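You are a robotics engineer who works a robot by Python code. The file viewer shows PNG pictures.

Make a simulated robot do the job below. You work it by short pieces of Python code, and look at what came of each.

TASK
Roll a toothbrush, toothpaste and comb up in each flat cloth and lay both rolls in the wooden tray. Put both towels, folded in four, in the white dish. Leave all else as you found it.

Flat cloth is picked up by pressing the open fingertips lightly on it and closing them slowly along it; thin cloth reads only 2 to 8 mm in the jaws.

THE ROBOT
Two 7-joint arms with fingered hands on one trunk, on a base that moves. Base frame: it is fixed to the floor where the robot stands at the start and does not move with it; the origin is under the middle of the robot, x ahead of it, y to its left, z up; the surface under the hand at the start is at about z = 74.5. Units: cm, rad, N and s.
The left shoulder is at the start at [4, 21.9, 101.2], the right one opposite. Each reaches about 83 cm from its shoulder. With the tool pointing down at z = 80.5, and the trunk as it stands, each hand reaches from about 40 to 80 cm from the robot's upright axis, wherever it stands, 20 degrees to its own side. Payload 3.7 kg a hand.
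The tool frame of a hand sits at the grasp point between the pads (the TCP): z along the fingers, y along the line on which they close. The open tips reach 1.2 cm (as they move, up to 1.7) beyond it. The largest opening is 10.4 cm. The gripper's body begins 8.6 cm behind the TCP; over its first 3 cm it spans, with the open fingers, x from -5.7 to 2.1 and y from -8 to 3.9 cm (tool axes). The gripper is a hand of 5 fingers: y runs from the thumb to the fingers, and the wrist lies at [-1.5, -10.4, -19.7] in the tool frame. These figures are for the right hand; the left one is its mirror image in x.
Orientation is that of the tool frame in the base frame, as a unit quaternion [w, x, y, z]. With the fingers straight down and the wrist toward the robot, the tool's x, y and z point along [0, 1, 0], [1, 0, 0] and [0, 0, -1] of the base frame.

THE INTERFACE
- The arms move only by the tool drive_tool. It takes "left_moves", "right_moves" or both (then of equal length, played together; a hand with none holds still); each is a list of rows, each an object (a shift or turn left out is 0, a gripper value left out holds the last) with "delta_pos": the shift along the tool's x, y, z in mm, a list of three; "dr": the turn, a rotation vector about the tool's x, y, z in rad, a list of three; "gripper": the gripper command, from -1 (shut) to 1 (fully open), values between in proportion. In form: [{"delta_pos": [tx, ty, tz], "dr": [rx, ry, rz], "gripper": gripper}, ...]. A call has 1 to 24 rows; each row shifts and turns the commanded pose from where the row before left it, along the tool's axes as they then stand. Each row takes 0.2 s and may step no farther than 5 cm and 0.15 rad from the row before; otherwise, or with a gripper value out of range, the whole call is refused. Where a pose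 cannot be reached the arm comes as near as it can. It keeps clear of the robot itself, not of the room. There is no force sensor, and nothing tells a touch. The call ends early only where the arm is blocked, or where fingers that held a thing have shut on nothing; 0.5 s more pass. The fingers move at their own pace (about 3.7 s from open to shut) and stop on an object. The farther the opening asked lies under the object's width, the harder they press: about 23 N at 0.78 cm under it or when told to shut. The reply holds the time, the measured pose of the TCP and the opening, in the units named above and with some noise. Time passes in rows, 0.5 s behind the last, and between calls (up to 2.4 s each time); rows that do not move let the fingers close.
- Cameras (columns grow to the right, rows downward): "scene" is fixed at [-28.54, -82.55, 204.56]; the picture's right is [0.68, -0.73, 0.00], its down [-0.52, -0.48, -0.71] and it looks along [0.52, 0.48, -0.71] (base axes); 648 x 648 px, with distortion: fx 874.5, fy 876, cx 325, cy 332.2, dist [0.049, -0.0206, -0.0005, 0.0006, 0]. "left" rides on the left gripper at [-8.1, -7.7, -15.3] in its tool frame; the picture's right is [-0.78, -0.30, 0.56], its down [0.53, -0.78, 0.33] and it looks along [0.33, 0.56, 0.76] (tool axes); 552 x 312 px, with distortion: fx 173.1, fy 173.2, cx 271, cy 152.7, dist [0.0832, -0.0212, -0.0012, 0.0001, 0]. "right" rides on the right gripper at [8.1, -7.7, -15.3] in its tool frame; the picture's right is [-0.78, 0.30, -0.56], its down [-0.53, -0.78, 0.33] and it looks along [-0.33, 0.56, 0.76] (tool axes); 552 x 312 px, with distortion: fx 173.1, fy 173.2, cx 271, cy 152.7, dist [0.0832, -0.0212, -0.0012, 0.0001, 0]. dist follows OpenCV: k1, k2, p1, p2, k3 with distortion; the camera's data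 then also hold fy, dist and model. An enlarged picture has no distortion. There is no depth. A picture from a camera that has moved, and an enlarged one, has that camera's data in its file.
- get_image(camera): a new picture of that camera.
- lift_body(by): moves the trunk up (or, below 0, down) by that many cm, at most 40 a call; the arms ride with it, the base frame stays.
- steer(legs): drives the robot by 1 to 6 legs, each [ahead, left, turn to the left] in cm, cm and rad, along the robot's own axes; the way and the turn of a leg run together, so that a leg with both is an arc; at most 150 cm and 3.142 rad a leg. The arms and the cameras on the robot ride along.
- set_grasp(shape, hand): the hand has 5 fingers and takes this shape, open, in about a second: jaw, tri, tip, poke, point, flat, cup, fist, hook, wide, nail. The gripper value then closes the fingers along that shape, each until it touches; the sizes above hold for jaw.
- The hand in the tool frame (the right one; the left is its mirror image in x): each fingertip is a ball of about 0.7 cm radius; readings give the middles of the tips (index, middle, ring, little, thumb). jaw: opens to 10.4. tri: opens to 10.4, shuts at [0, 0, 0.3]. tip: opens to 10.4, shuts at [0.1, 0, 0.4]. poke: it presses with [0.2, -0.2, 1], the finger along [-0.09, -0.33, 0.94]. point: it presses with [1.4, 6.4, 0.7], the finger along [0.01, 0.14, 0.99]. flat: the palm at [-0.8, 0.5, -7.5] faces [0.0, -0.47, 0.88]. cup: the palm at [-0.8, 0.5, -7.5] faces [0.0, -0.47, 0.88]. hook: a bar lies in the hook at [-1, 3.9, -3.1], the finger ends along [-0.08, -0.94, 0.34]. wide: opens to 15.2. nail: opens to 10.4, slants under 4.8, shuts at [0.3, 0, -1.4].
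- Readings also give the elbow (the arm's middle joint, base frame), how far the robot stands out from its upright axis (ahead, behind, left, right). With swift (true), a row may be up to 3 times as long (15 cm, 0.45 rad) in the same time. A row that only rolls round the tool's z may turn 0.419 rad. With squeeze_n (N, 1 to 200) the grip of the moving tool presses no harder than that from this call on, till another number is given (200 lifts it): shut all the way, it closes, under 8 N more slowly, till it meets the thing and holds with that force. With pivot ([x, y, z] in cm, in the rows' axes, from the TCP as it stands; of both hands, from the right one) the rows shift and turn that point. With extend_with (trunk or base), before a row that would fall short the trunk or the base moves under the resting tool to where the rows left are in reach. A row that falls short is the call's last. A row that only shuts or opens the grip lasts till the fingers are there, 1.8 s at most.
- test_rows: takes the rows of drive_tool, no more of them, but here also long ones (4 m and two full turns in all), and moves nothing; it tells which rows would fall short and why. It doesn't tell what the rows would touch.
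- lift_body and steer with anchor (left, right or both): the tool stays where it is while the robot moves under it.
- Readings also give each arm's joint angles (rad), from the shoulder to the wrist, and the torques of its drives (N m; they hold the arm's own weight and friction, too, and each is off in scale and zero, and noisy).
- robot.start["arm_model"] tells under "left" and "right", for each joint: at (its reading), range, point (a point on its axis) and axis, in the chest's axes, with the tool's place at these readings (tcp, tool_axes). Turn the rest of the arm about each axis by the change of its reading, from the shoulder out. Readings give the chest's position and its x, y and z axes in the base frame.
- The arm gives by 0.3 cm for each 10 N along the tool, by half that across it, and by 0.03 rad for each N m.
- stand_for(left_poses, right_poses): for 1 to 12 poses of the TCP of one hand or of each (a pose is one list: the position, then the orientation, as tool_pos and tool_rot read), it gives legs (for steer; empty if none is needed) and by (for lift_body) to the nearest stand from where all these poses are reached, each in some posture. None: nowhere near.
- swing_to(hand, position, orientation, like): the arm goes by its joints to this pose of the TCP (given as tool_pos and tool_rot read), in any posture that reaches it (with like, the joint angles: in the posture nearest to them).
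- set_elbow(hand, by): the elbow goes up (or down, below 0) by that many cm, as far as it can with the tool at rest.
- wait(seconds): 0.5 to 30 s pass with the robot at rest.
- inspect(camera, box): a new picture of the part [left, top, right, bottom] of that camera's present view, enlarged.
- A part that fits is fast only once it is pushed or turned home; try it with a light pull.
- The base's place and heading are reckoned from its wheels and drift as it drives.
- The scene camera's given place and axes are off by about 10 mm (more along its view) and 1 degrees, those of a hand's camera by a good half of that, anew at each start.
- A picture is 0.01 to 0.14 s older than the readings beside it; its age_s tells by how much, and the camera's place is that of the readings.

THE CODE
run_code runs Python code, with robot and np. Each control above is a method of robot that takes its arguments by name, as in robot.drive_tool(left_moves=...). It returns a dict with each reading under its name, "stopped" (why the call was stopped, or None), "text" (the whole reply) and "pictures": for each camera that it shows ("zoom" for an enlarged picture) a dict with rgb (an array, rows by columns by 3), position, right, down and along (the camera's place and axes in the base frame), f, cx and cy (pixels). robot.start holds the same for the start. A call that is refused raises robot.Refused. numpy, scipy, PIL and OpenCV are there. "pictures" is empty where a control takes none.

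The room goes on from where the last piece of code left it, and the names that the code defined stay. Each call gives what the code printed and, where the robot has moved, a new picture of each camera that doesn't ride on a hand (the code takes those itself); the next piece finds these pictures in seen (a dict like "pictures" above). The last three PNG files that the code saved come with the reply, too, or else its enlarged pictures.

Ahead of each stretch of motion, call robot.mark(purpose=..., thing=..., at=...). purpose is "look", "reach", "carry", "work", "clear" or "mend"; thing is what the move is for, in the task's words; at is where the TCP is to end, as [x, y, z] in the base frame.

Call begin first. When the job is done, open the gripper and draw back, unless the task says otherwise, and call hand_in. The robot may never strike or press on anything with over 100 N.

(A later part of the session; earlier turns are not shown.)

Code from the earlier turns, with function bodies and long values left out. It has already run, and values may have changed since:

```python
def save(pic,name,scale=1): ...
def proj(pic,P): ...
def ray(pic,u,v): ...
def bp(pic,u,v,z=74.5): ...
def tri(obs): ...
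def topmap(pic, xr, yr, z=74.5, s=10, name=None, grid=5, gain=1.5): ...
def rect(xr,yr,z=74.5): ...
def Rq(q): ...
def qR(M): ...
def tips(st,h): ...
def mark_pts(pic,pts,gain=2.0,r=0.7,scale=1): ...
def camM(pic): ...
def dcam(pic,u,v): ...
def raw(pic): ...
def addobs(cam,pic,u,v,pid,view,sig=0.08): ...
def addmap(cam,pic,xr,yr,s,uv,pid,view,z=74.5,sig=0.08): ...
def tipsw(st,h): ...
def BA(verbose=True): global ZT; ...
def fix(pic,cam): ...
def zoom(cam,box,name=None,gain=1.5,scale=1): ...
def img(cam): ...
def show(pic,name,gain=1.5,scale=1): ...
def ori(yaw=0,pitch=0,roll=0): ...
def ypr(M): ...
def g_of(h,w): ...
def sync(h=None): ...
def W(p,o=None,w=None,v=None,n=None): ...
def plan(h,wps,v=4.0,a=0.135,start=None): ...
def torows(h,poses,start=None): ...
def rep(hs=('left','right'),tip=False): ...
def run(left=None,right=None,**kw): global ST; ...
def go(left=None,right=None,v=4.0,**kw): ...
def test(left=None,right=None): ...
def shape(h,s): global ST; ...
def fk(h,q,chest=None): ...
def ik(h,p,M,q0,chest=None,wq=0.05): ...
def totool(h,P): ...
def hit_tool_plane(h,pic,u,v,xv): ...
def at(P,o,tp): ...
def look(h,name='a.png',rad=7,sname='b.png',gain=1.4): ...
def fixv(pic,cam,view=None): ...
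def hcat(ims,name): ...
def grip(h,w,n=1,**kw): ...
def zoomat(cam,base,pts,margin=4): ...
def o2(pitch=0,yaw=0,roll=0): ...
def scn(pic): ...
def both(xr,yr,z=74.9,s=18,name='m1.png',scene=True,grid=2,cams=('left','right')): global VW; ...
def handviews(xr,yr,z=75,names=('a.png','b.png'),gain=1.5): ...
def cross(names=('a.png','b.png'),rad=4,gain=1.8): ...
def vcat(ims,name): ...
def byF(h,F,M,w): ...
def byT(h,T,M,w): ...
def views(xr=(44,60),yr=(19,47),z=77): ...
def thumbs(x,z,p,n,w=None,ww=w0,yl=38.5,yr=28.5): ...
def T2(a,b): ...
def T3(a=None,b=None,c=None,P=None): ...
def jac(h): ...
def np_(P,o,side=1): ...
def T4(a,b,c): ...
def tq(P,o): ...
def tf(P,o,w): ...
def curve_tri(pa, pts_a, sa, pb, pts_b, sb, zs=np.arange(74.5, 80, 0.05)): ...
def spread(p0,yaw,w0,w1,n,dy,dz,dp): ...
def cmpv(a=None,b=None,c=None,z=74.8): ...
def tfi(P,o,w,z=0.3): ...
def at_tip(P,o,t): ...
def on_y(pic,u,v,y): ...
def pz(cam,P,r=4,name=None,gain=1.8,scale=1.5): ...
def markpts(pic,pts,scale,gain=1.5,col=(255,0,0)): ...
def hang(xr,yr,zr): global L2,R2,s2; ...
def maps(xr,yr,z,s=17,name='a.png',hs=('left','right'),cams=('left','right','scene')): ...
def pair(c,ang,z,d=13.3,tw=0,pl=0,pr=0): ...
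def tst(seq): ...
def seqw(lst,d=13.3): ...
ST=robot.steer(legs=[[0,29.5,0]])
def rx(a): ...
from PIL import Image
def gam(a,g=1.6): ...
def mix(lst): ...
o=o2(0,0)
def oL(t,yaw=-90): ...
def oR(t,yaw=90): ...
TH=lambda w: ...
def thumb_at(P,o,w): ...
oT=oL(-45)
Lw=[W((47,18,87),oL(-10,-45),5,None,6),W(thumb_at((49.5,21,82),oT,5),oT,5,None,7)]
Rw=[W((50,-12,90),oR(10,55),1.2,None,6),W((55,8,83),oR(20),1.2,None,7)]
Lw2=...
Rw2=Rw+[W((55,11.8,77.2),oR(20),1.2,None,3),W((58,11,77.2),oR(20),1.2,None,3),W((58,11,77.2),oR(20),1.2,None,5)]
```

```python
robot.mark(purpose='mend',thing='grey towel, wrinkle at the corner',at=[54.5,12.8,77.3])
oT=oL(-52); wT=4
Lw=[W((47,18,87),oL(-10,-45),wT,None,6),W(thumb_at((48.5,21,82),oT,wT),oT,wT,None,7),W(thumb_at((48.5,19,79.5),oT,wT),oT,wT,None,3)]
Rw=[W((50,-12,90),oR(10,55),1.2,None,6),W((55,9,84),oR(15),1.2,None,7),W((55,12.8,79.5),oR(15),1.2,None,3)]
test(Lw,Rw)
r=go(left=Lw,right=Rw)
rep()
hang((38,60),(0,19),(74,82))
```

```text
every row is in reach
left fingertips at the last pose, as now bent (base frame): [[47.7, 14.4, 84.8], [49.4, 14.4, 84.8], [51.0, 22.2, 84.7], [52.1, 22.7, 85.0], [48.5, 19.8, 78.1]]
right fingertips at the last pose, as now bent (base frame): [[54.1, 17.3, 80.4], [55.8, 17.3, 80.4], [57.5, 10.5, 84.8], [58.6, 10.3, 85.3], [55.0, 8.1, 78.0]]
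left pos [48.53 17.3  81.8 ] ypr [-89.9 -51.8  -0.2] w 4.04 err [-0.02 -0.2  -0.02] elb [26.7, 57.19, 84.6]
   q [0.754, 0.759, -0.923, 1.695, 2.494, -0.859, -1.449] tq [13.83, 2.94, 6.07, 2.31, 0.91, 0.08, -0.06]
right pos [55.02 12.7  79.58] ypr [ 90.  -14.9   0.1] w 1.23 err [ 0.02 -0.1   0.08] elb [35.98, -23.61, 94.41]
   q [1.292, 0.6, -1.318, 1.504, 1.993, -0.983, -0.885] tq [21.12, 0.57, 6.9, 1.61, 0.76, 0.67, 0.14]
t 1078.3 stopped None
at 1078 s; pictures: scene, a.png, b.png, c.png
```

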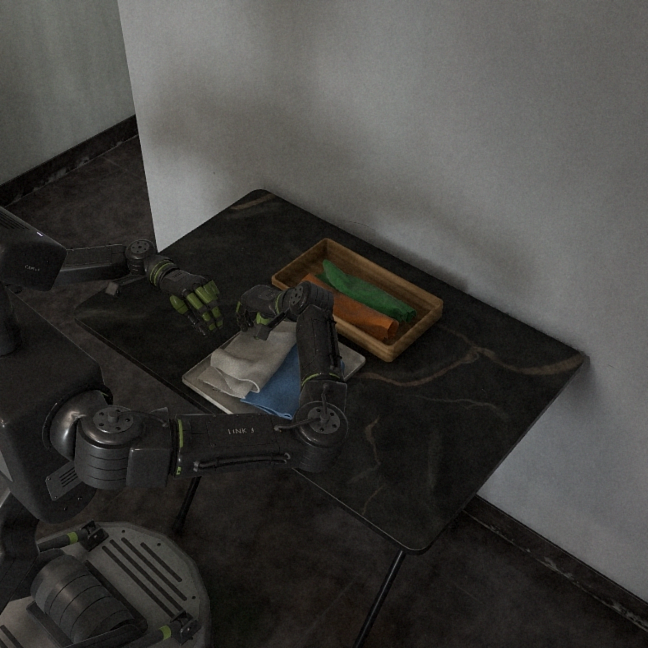

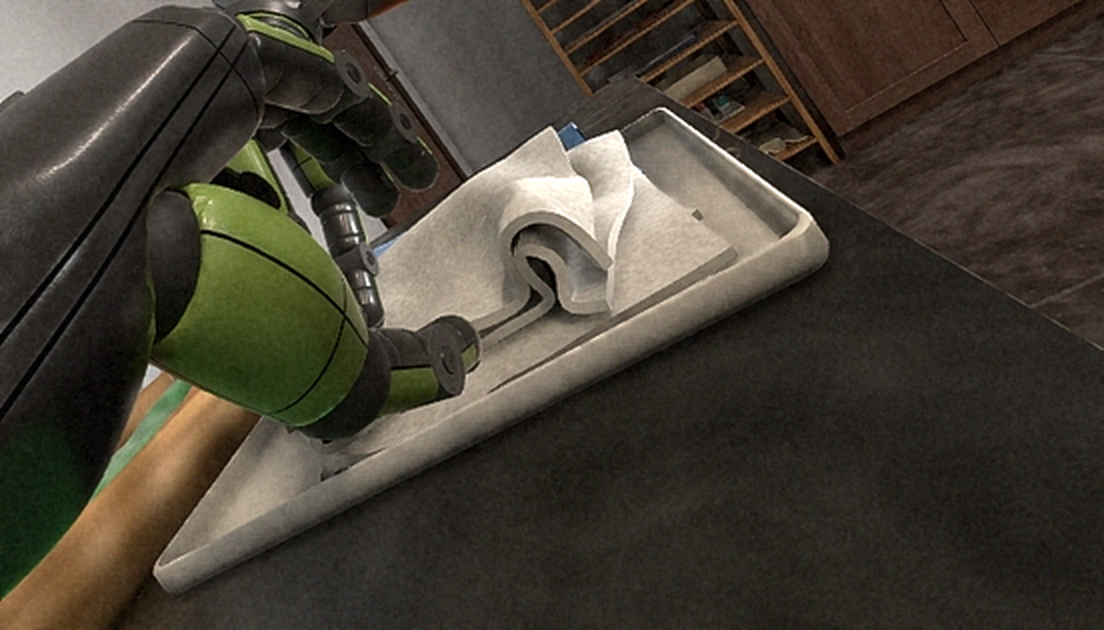

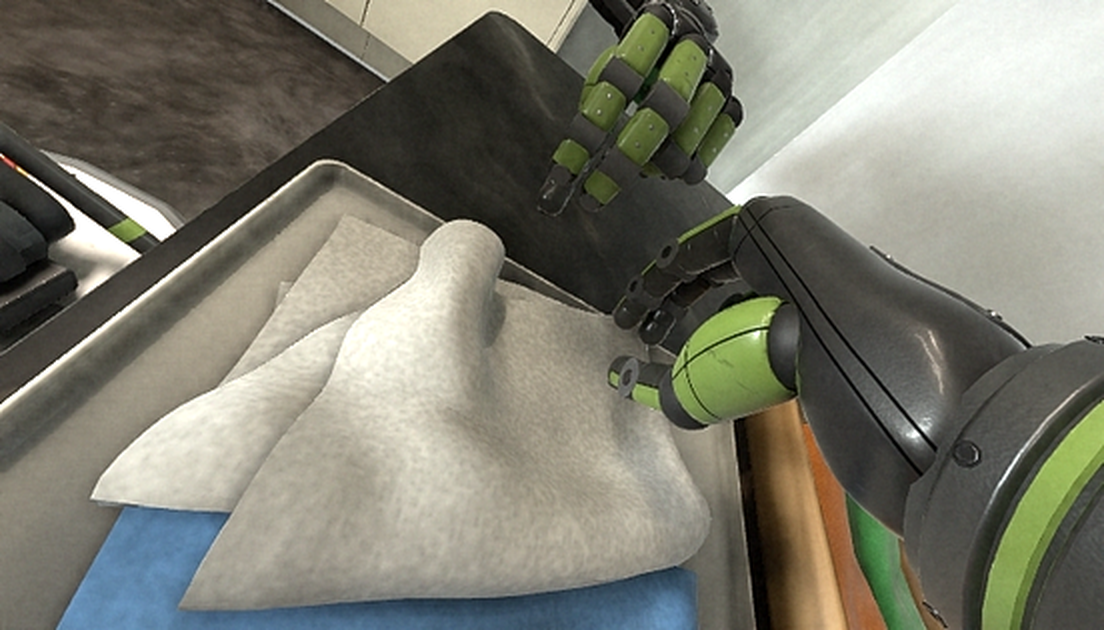

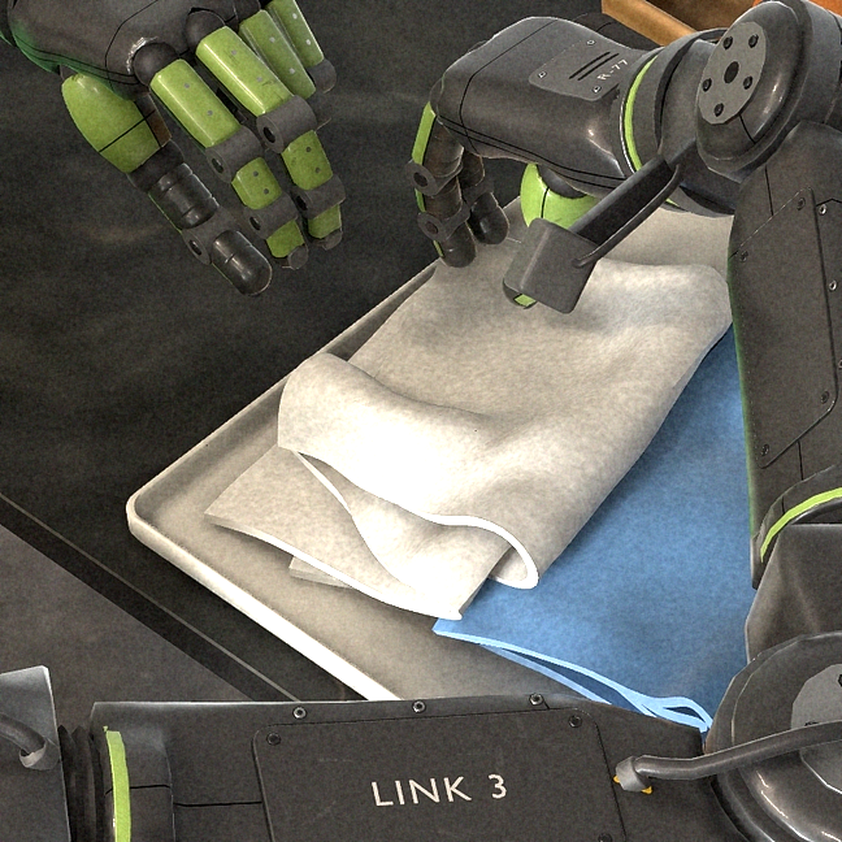

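```python
def lz(pts,cam='left',name='a.png',margin=6,gain=1.0):
    P=robot.get_image(camera=cam)['pictures'][cam]
    if cam=='scene': P=scn(P)
    q=proj(P,np.array(pts,float)); x0,y0=q.min(0)-margin; x1,y1=q.max(0)+margin
    H,Wd=P['rgb'].shape[:2]
    Z=robot.inspect(camera=cam,box=[int(max(0,x0)),int(max(0,y0)),int(min(Wd,x1)),int(min(H,y1))])['pictures']['zoom']
    return Z
def vmap(Z,y,xr,zr,s=60,name='a.png'):
    # picture resampled on the upright plane y=const (x to the left as seen from +y)
    import cv2
    from PIL import ImageDraw
    xs=np.linspace(xr[1],xr[0],int((xr[1]-xr[0])*s)); zs=np.linspace(zr[1],zr[0],int((zr[1]-zr[0])*s))
    X,Zz=np.meshgrid(xs,zs); q=proj(Z,np.c_[X.ravel(),np.full(X.size,y),Zz.ravel()]).astype('float32')
    a=cv2.remap(Z['rgb'],q[:,0].reshape(X.shape),q[:,1].reshape(X.shape),cv2.INTER_CUBIC)
    a=np.clip(a*(235/np.percentile(a,99)),0,255).astype('uint8')
    im=Image.fromarray(a); d=ImageDraw.Draw(im)
    for x in range(int(xr[0]),int(xr[1])+1):
        u=(xr[1]-x)*s; d.line([(u,0),(u,im.size[1])],fill=(255,255,0),width=1) if x%2==0 else None; d.text((u+2,2),str(x),fill=(255,255,0))
    for z in range(int(zr[0]),int(zr[1])+1):
        v=(zr[1]-z)*s; d.line([(0,v),(im.size[0],v)],fill=(255,255,0),width=1) if z%2==0 else None; d.text((2,v+2),str(z),fill=(255,255,0))
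    im.save(name)
Z=lz([[40,13,74.5],[54,13,74.5],[40,13,81],[54,13,81]])
vmap(Z,13.2,(39,55),(74,82),70,'a.png')
Z2=lz([[43,13,75],[51,13,75],[43,13,80],[51,13,80]],margin=2)
Image.fromarray(np.clip(Z2['rgb']*1.4,0,255).astype('uint8')).resize((1104,630),Image.LANCZOS).save('b.png')
```

```text
at 1078 s; pictures: a.png, b.png
```

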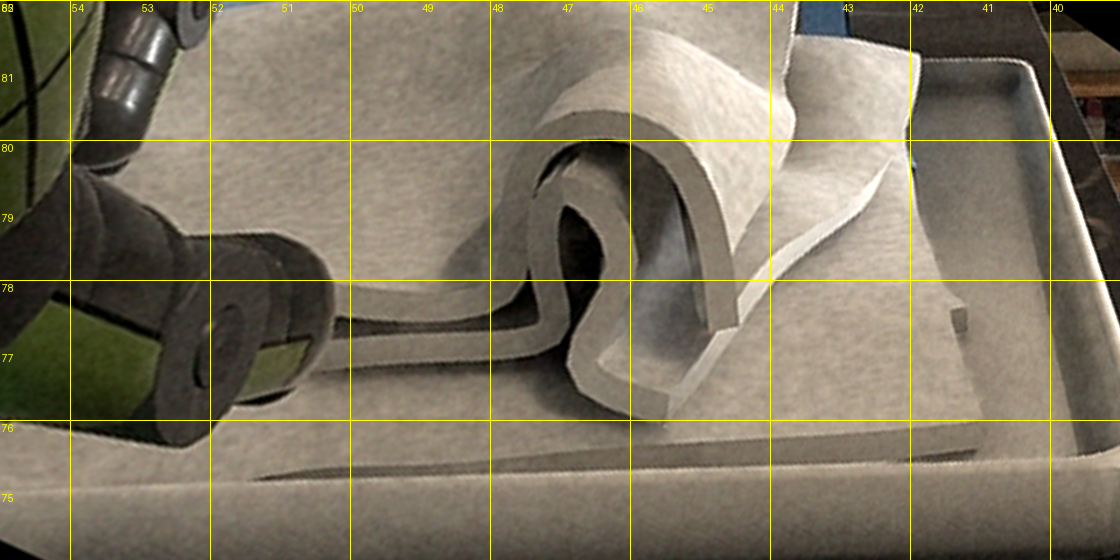

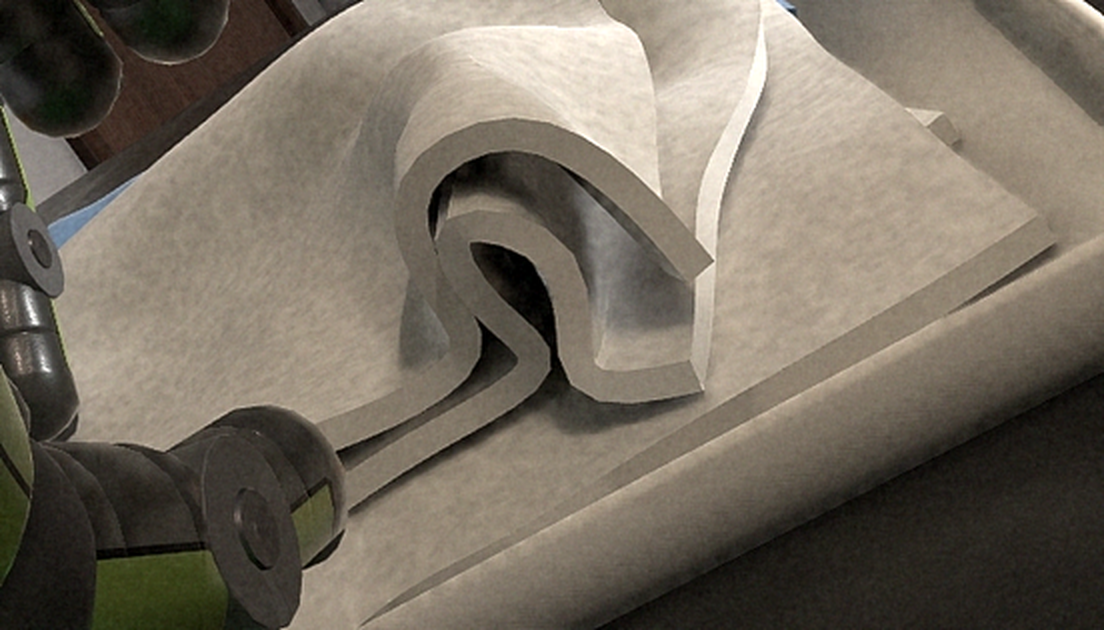

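```python
robot.mark(purpose='mend',thing='grey towel, wrinkle at the corner',at=[57,12.5,77.3])
r=go(right=[W((55,12.8,78),oR(15),1.2,None,2),W((55,12.8,77.2),oR(15),1.2,None,2)])
rep(('right',))
r=go(right=[W((57,12.4,77.2),oR(15),1.2,None,5)])
rep(('right',))
hang((38,62),(0,19),(74,82))
Z=lz([[40,13,74.5],[54,13,74.5],[40,13,81],[54,13,81]])
vmap(Z,13.0,(39,55),(74,82),70,'b.png')
```

```text
right pos [55.   12.63 77.47] ypr [ 90.  -15.1   0. ] w 1.27 err [ 0.   -0.17  0.27] elb [35.8, -23.52, 93.18]
   q [1.248, 0.597, -1.319, 1.492, 1.977, -0.962, -0.918] tq [18.92, -0.51, 4.92, 1.83, 0.33, 0.36, 0.16]
t 1079.4 stopped None
right pos [56.96 12.3  77.43] ypr [ 89.9 -15.1   0.1] w 1.43 err [-0.04 -0.1   0.23] elb [36.4, -22.42, 93.12]
   q [1.25, 0.557, -1.297, 1.384, 2.002, -1.011, -0.981] tq [19.88, 1.25, 4.9, 1.44, -0.1, 0.63, 0.07]
t 1080.9 stopped None
at 1081 s; pictures: scene, a.png, c.png, b.png
```

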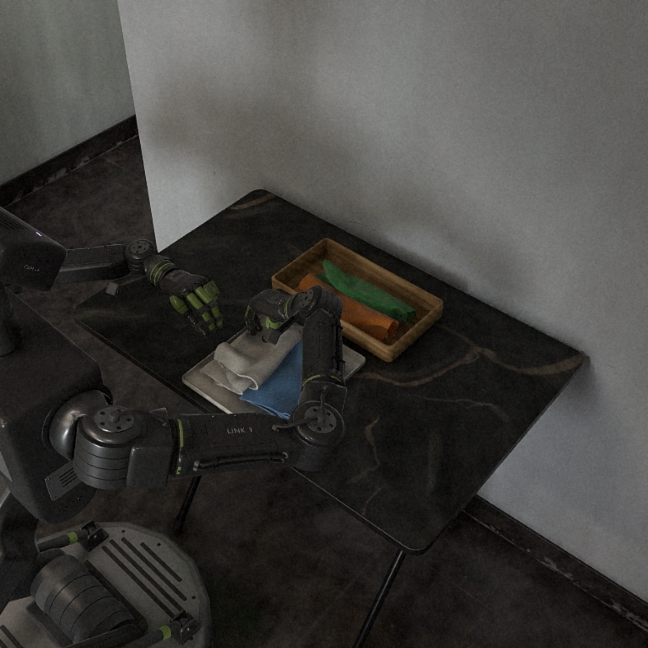

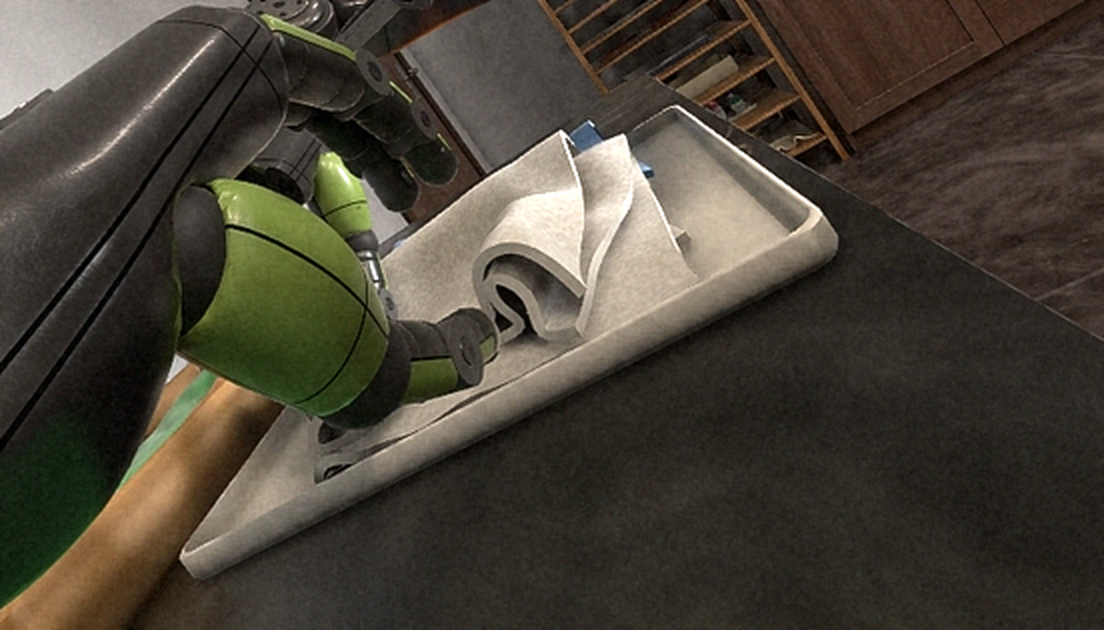

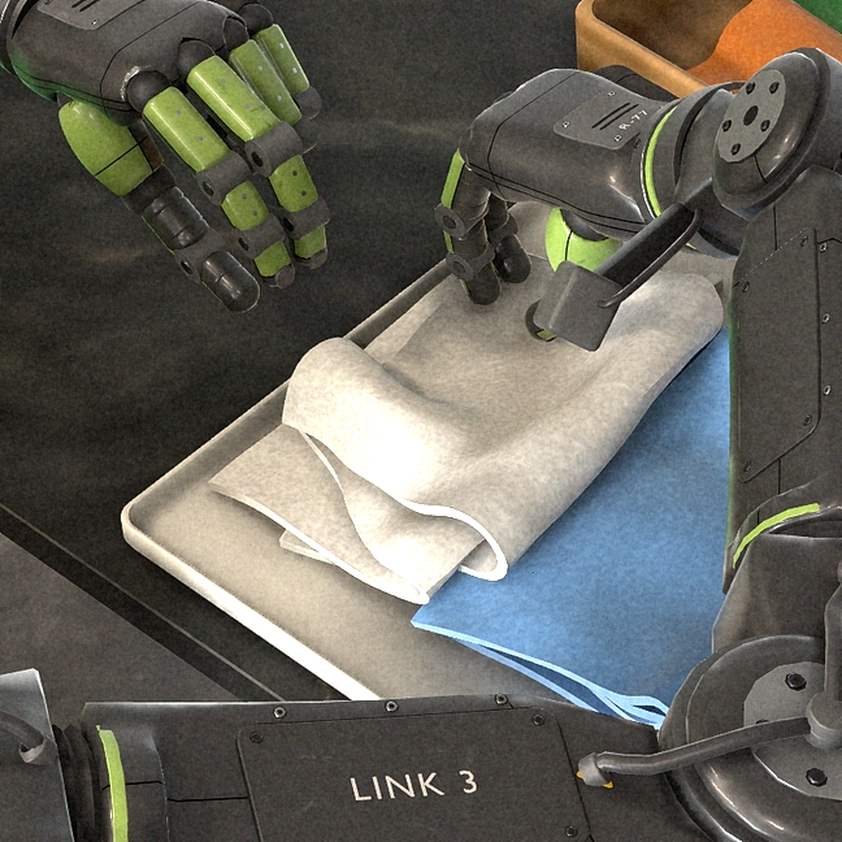

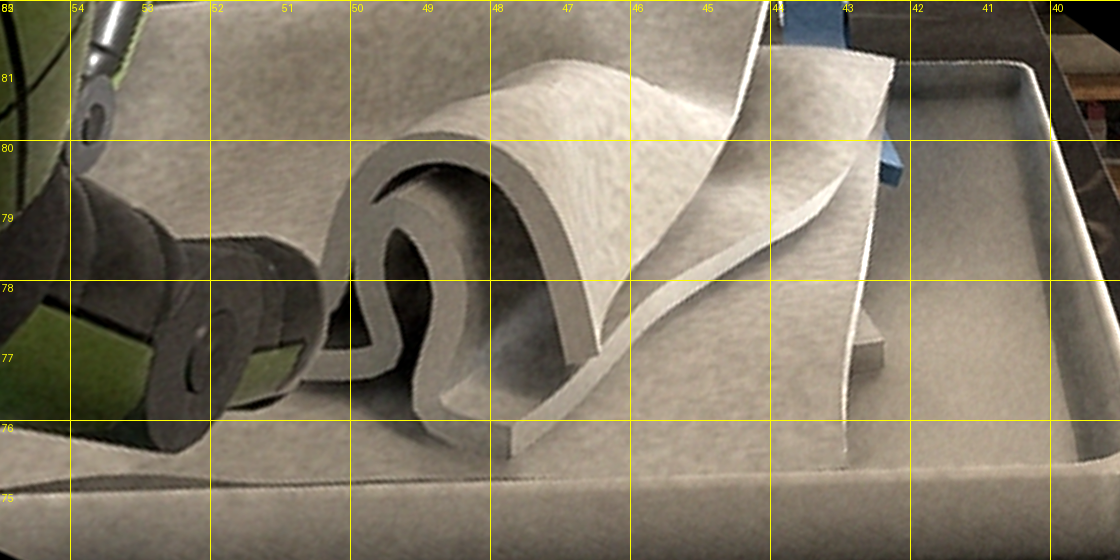

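```python
def TW(x,y,z,n,w=wT,o=None):
    o=oT if o is None else o
    return W(thumb_at((x,y,z),o,w),o,w,None,n)
robot.mark(purpose='mend',thing='grey towel, wrinkle at the corner',at=list(thumb_at((50.8,11.8,79.3),oT,wT)))
Lw=[TW(45.5,16.5,79.3,2),TW(44.5,11.9,77.7,4)]
Rw=[W((57,12.4,80.5),oR(15),1.2,None,2),W((59,0,87),oR(15),1.2,None,4)]
r=go(left=Lw,right=Rw)
r=go(left=[TW(47.3,11.9,77.9,4),TW(49.3,11.9,78.7,3),TW(51,11.9,79.2,3)])
rep(('left',))
hang((38,62),(0,19),(74,82))
Z=lz([[42,13,74.5],[56,13,74.5],[42,13,81],[56,13,81]])
vmap(Z,13.4,(41,57),(74,82),70,'b.png')
```

```text
left pos [51.03 10.24 81.42] ypr [-89.8 -51.8  -0.2] w 4.03 err [-0.02 -0.16 -0.1 ] elb [30.8, 52.1, 83.69]
   q [0.845, 0.564, -1.007, 1.574, 2.41, -0.78, -1.405] tq [14.74, 1.65, 6.6, 2.42, 0.88, 0.12, -0.13]
t 1086.0 stopped None
at 1086 s; pictures: scene, a.png, c.png, b.png
```

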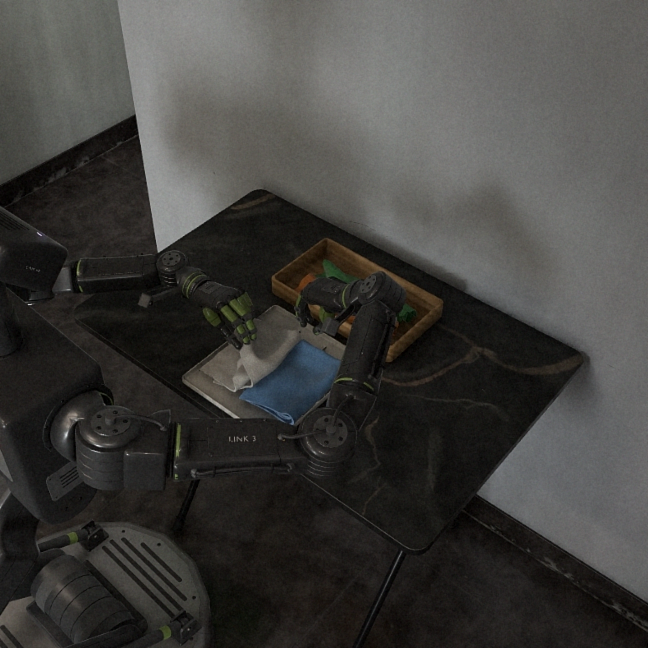

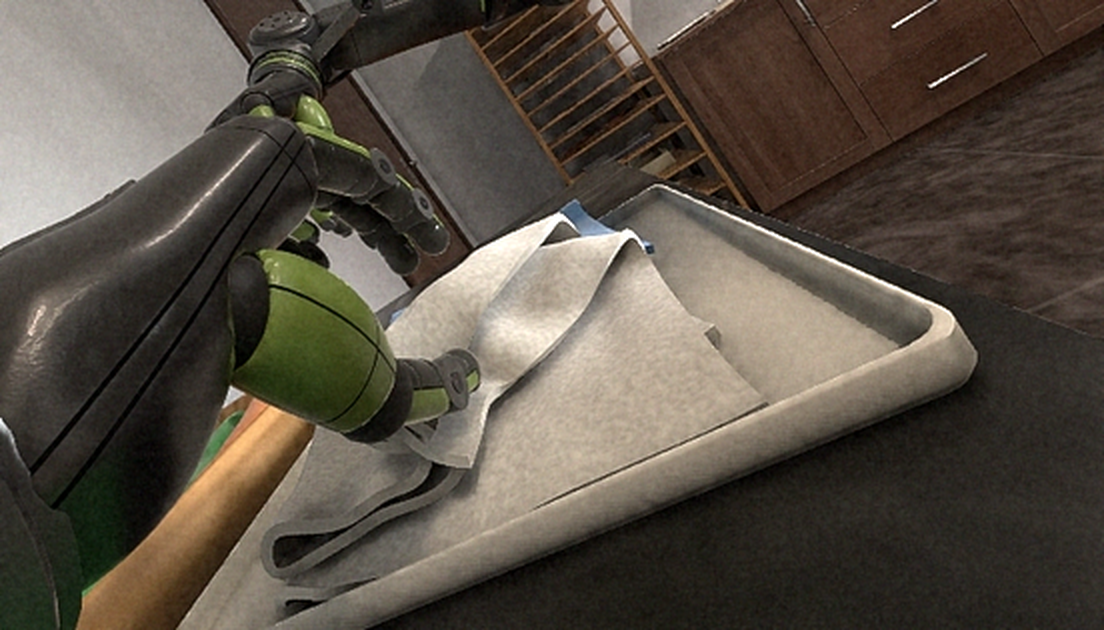

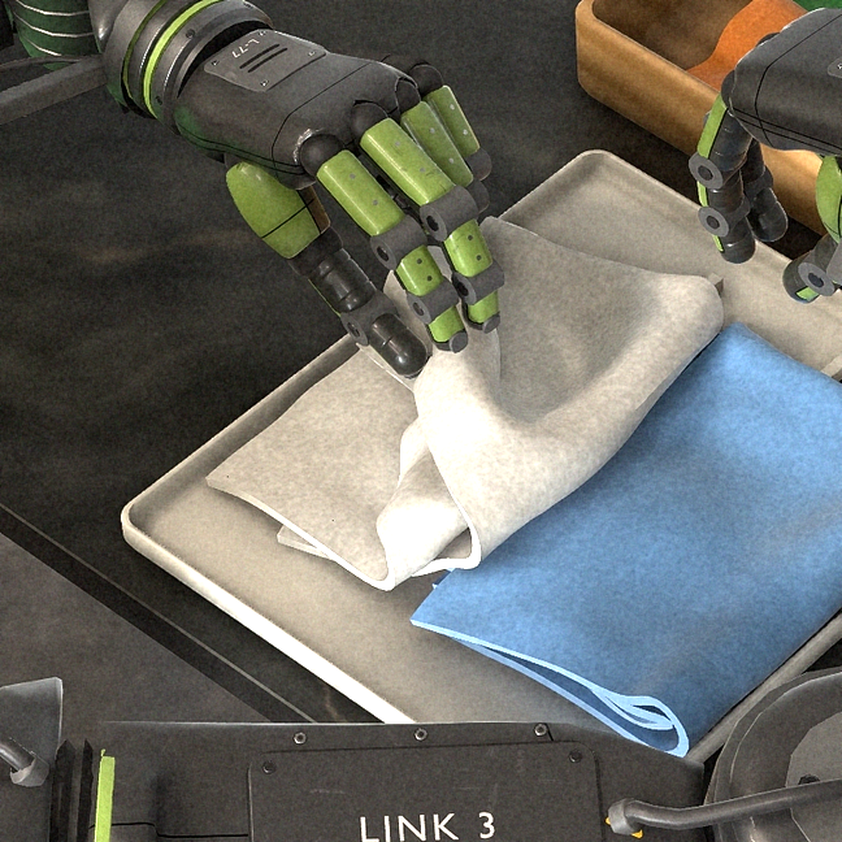

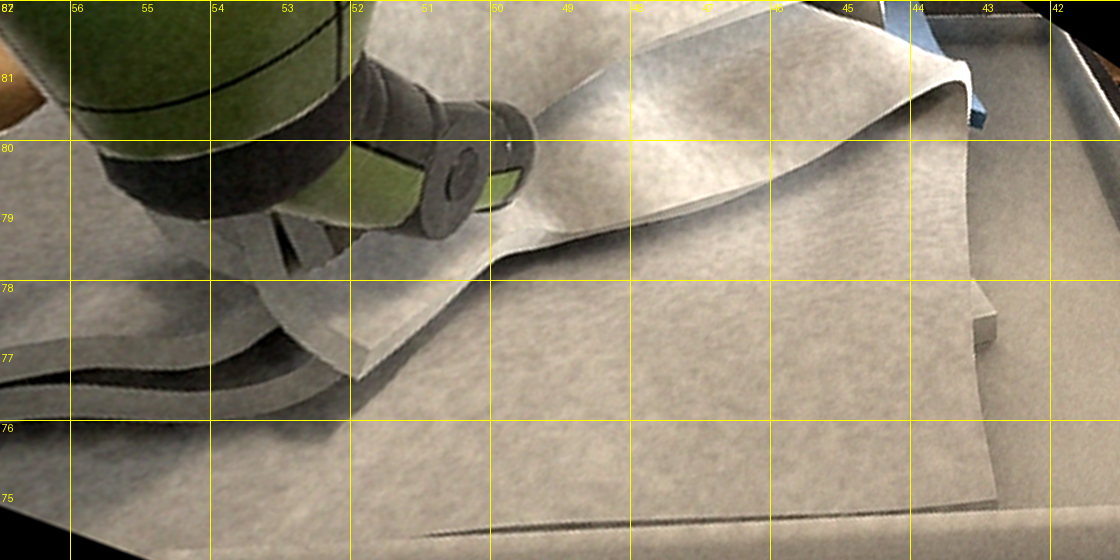

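```python
r=go(left=[TW(50,12.6,80.4,2),TW(47.5,16.5,80.3,3)])
rep(('left',))
hang((38,62),(0,19),(74,82))
Z=lz([[42,13,74.5],[56,13,74.5],[42,13,81],[56,13,81]])
vmap(Z,13.4,(41,57),(74,82),70,'b.png')
```

```text
left pos [47.47 14.85 82.56] ypr [-89.9 -51.8  -0.2] w 4.03 err [-0.08 -0.15 -0.06] elb [27.3, 56.69, 84.6]
   q [0.771, 0.738, -0.956, 1.758, 2.454, -0.777, -1.4] tq [13.26, 3.03, 6.3, 1.77, 0.92, 0.07, -0.02]
t 1087.6 stopped None
at 1088 s; pictures: scene, a.png, c.png, b.png
```

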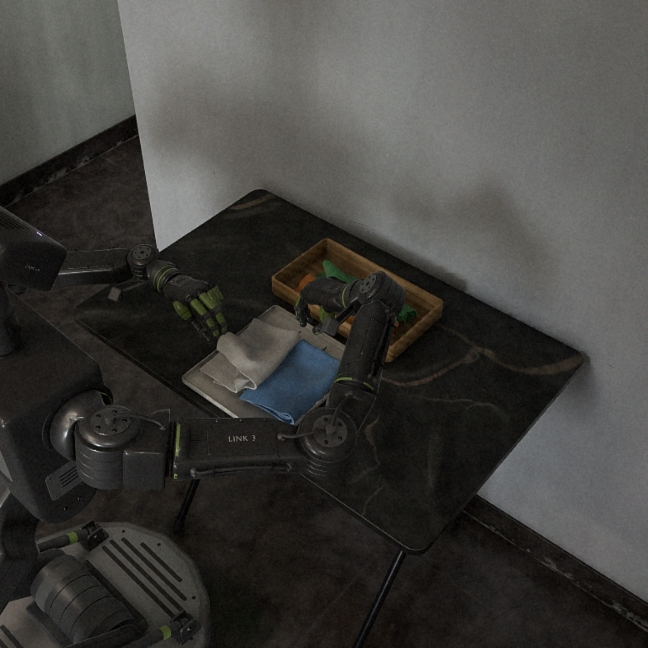

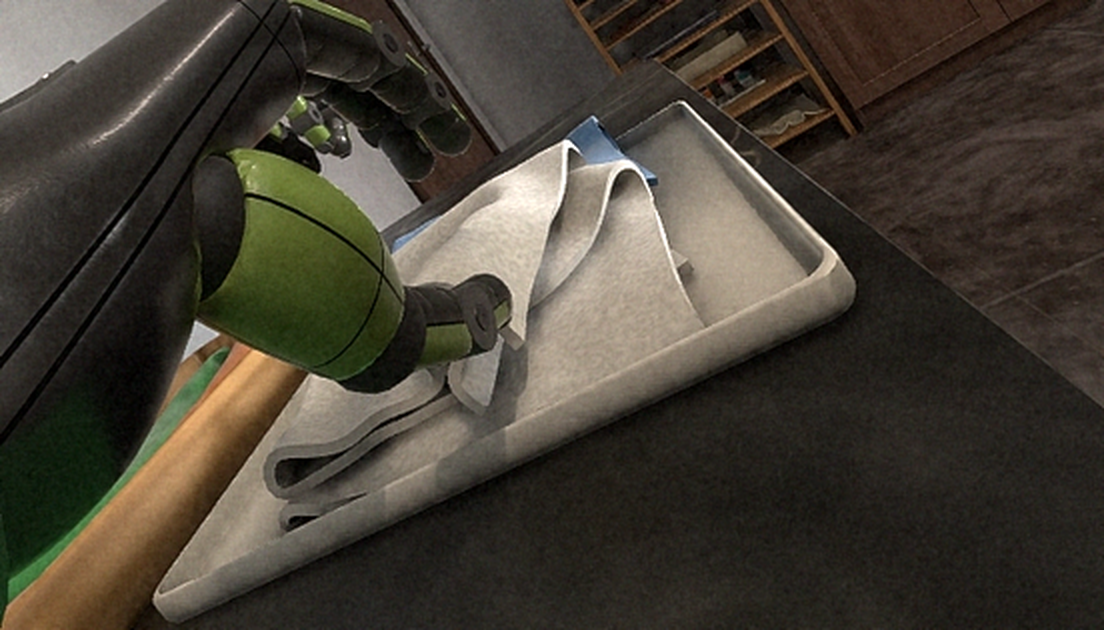

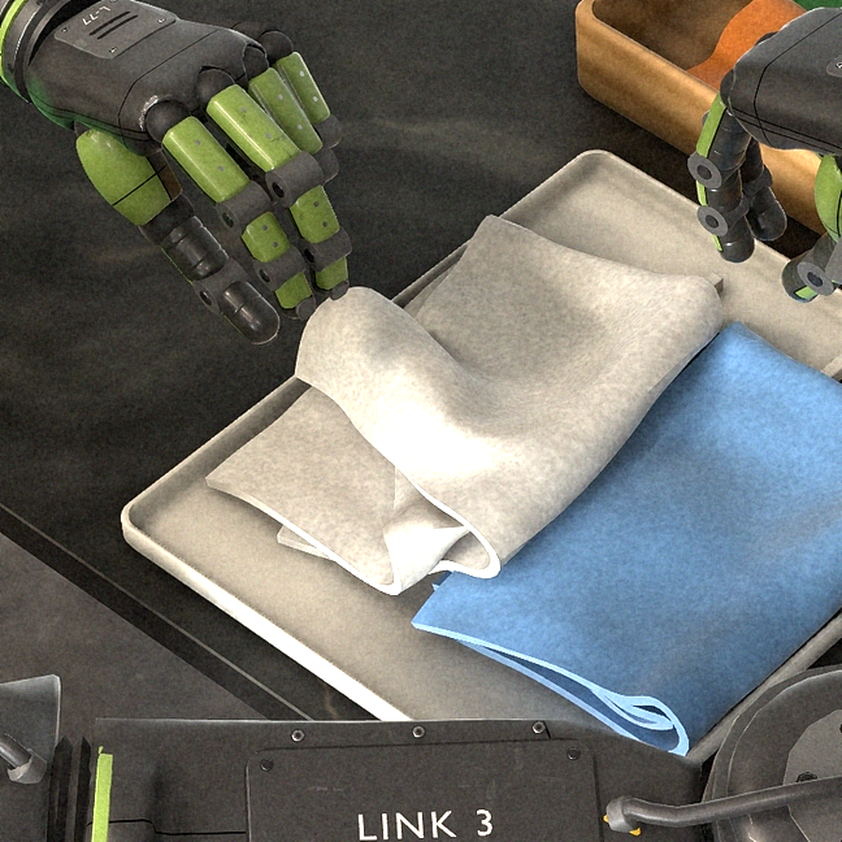

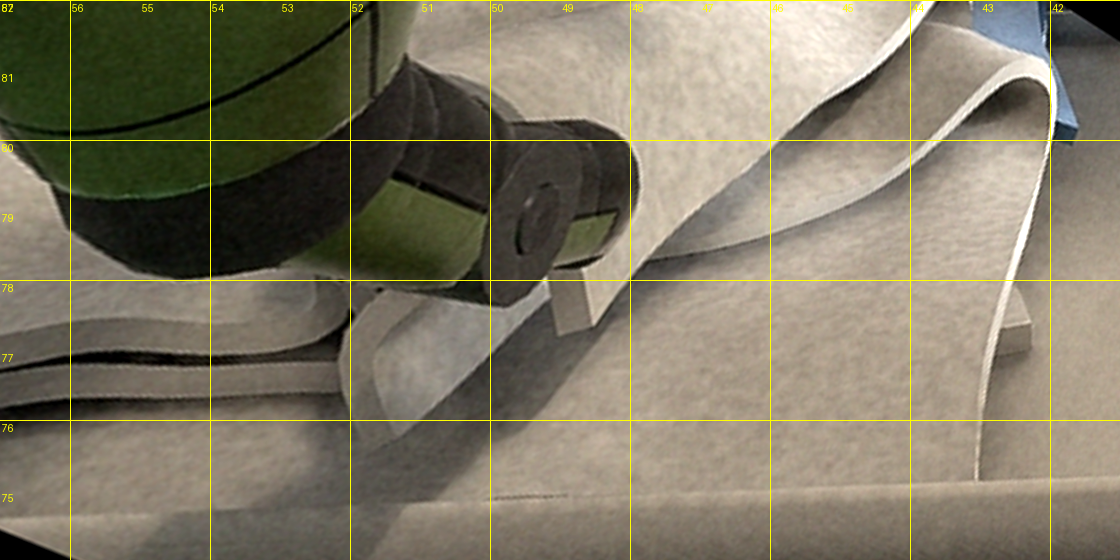

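```python
robot.mark(purpose='look',thing='grey towel, wrinkle at the corner',at=list(thumb_at((55,20,79.3),oT,wT)))
r=go(left=[TW(49,19.5,80,2),TW(55,20,79.3,3)])
rep(('left',))
hang((38,62),(0,19),(74,83))
Z=lz([[42,14,74.5],[57,14,74.5],[42,14,83],[57,14,83]])
vmap(Z,14,(41,59),(74,84),60,'b.png')
```

```text
left pos [55.02 18.37 81.58] ypr [-89.9 -52.   -0.2] w 4.03 err [-0.03 -0.13 -0.04] elb [30.38, 53.9, 85.1]
   q [0.866, 0.63, -0.916, 1.377, 2.51, -1.037, -1.494] tq [16.06, 2.82, 5.96, 2.46, 0.96, 0.14, 0.01]
t 1089.0 stopped None
at 1089 s; pictures: scene, a.png, c.png, b.png
```

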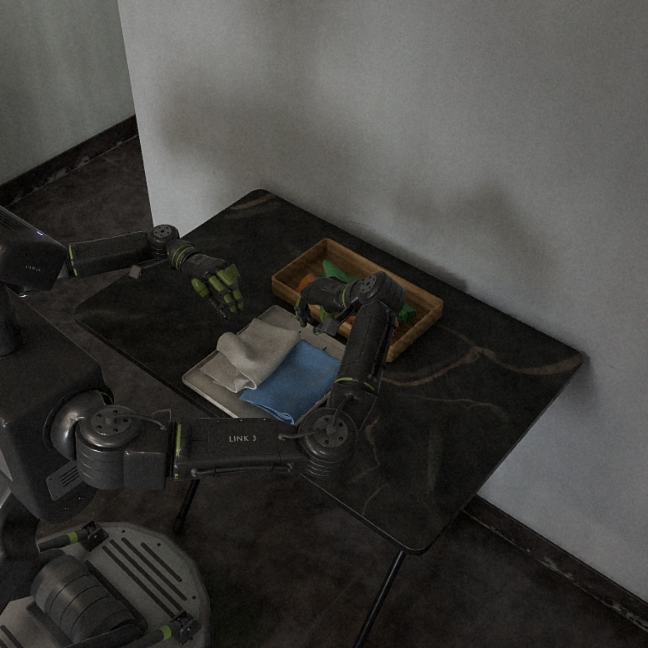

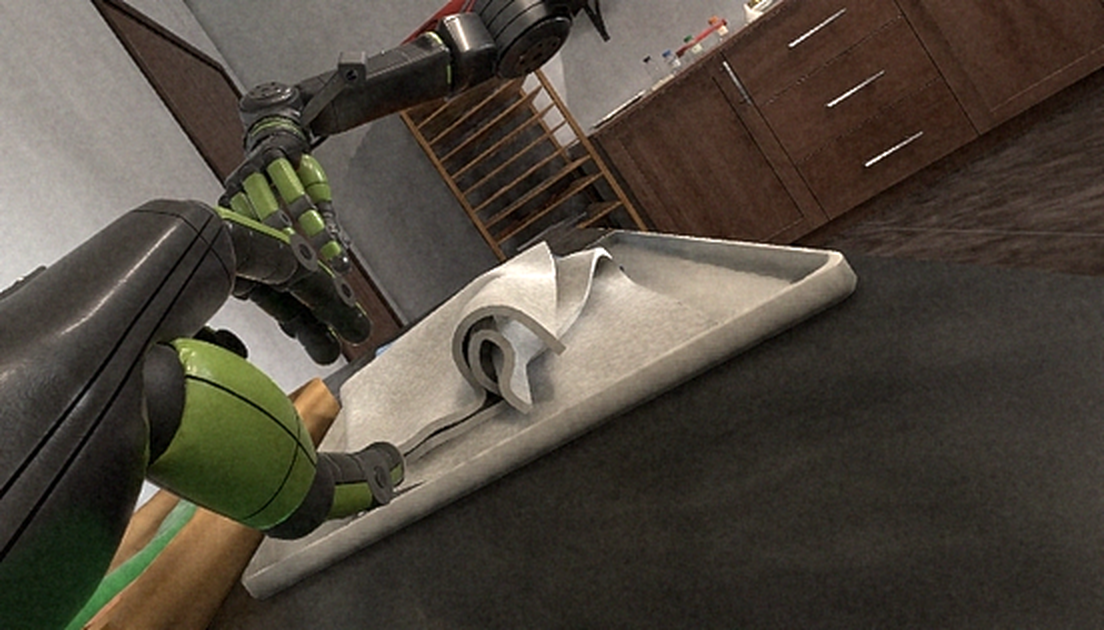

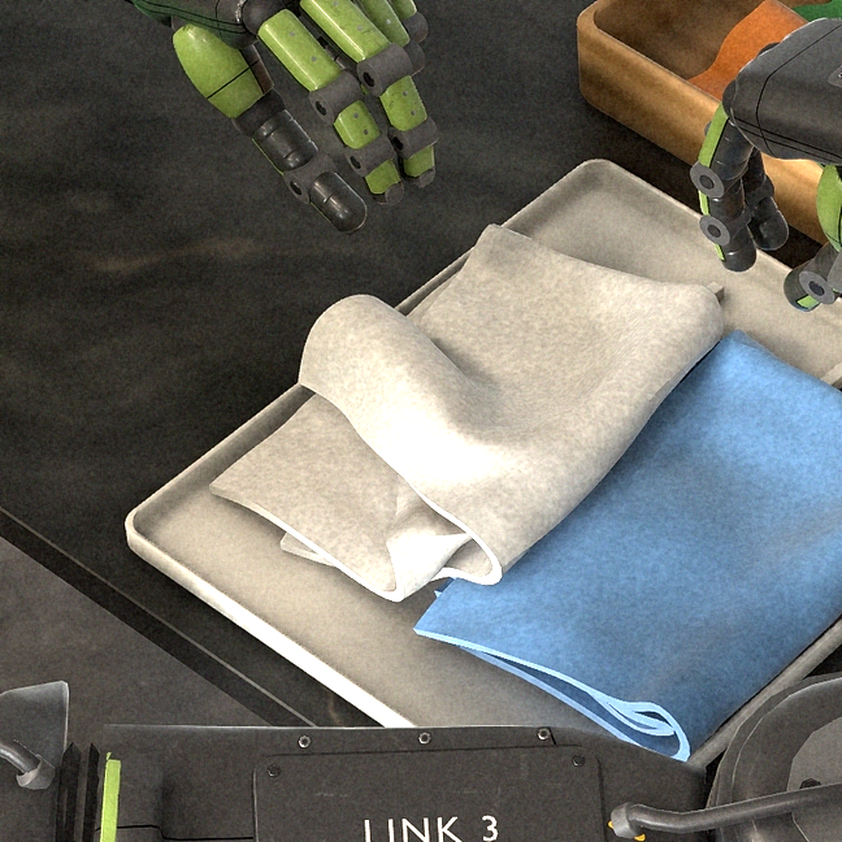

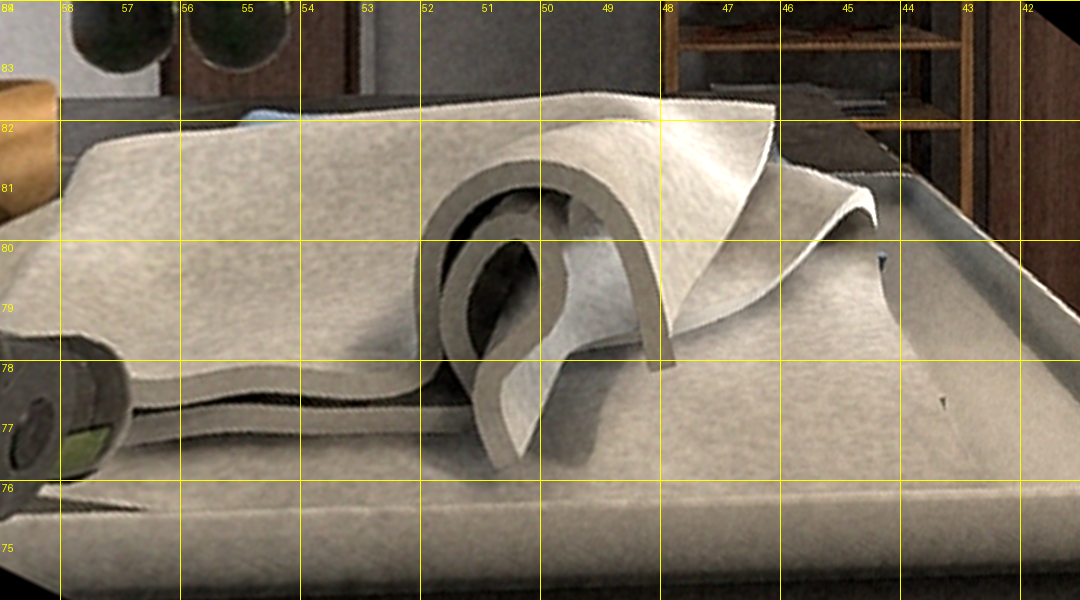

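```python
Cn=np.array(Z['position']); 
tcp_now=np.array([55.02,18.37,81.58]); tcp_prev=np.array([47.47,14.85,82.56]); Cp=Cn+(tcp_prev-tcp_now); print(Cn,Cp)
def two(p,q):
    a=np.array([p[0],13.4,p[1]])-Cp; b=np.array([q[0],14,q[1]])-Cn
    t=np.linalg.lstsq(np.c_[a,-b],Cn-Cp,rcond=None)[0]
    A=Cp+t[0]*a;B=Cn+t[1]*b
    return ((A+B)/2).round(2),round(float(np.linalg.norm(A-B)),2)
for nm,p,q in (('2nd tip',(51.6,75.65),(50.55,76.2)),('top tip',(48.8,77.25),(48.0,77.8)),('heel',(52.15,76.9),(51.1,77.5)),('top foot',(52.3,77.3),(51.9,77.55)),('3rd corner?',(43.05,75.1),(42.9,76.3)),('bottom corner',(42.3,77.2),(43.3,77.3))):
    print(nm,two(p,q))
print('top tip',T3((560,353),None,(299,384)))
print('top apex',T3((482,312),None,(345,300)))
Z2=lz([[47,14,75.5],[54,14,75.5],[47,14,82],[54,14,82]],margin=2)
Image.fromarray(np.clip(Z2['rgb']*1.5,0,255).astype('uint8')).resize((1104,630),Image.LANCZOS).save('b.png')
maps((38,66),(0,19),77,28,'a.png',('left',),('right','scene'))
```

```text
[47.03 35.12 84.9 ] [39.48 31.6  85.88]
2nd tip (array([50.33, 15.31, 76.73]), 0.02)
top tip (array([47.94, 15.1 , 78.11]), 0.11)
heel (array([50.84, 15.29, 77.89]), 0.12)
top foot (array([51.91, 13.95, 77.54]), 0.03)
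3rd corner? (array([42.89, 14.76, 76.27]), 0.68)
bottom corner (array([42.71, 10.87, 76.08]), 0.18)
top tip (array([48.02, 14.92, 77.71]), array([0.3, 0.3]))
top apex (array([50.01, 14.45, 80.89]), array([0.07, 0.07]))
at 1089 s; pictures: b.png, a.png
```

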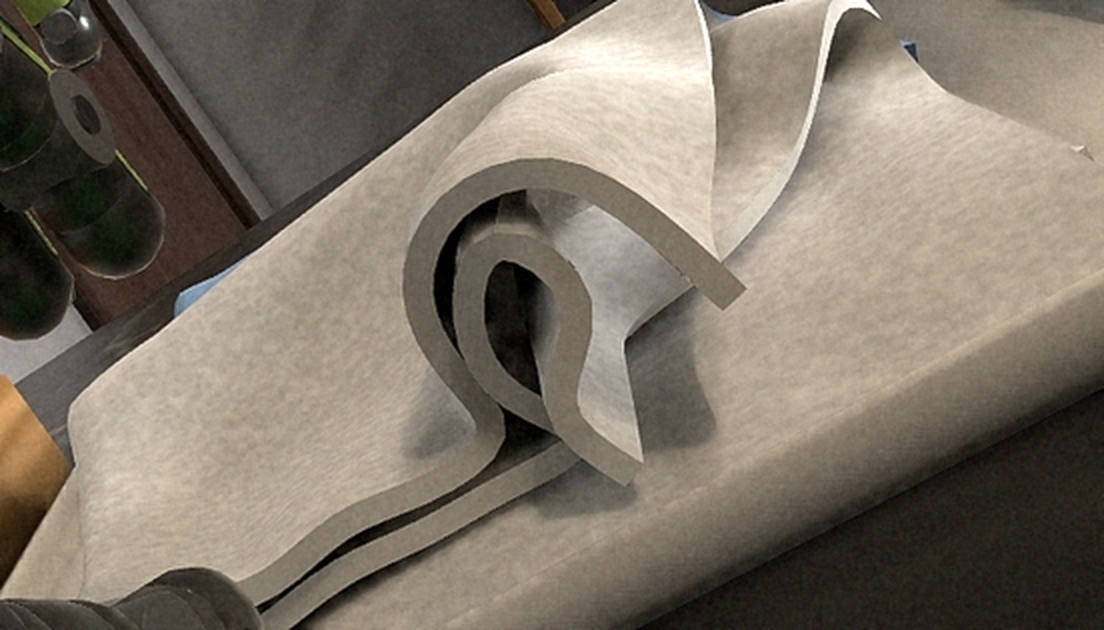

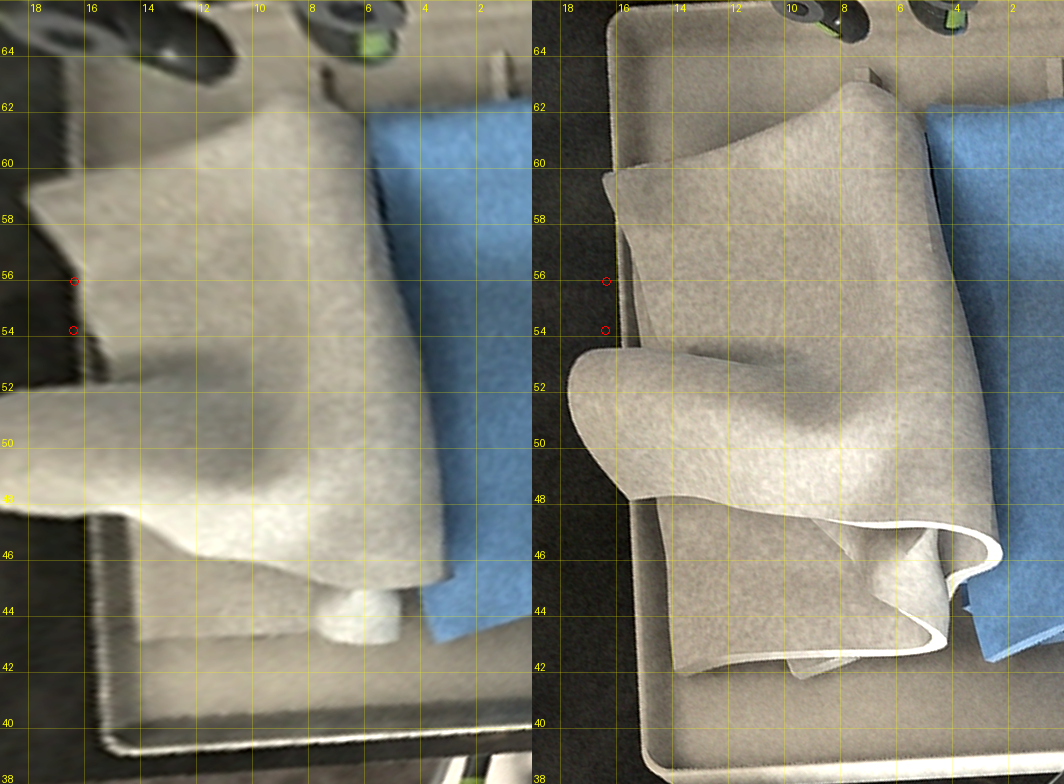

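```python
wT=5.5
def TW(x,y,z,n,w=None,o=None):
    o=oT if o is None else o; w=wT if w is None else w
    return W(thumb_at((x,y+0.15,z+0.05),o,w),o,w,None,n)
robot.mark(purpose='mend',thing='grey towel, wrinkle at the corner',at=list(thumb_at((44,12.5,78),oT,wT)))
Lw=[TW(53,17.5,78.5,3),TW(52.4,14.9,77.6,3),TW(51.7,14.85,77.6,2)]
Rw=[W((58.5,8,82.5),oR(15),1.2,None,3),W((58.2,11,78.5),oR(15),1.2,None,3),W((58.2,11,77.3),oR(15),1.2,None,2)]
r=go(left=Lw,right=Rw)
rep()
print(tips(ST,'left'))
hang((40,60),(5,19),(74,83))
```

```text
left pos [51.71 12.89 80.45] ypr [-89.8 -52.   -0.2] w 5.37 err [-0.04 -0.15 -0.11] elb [30.0, 52.9, 83.6]
   q [0.819, 0.595, -0.972, 1.531, 2.445, -0.853, -1.457] tq [14.95, 1.36, 6.03, 2.13, 0.89, 0.02, -0.04]
right pos [58.21 10.79 77.46] ypr [ 90.  -15.1   0. ] w 1.16 err [ 0.01 -0.21  0.16] elb [36.4, -22.41, 93.11]
   q [1.251, 0.559, -1.279, 1.326, 2.025, -1.052, -1.033] tq [19.98, -0.22, 4.96, 1.88, 0.42, 0.28, 0.17]
t 1091.0 stopped None
[[50.939 10.435 82.874]
 [52.469 10.482 82.893]
 [54.203 17.753 83.384]
 [55.303 18.323 83.547]
 [51.67  14.917 77.389]]
at 1091 s; pictures: scene, a.png, b.png, c.png
```

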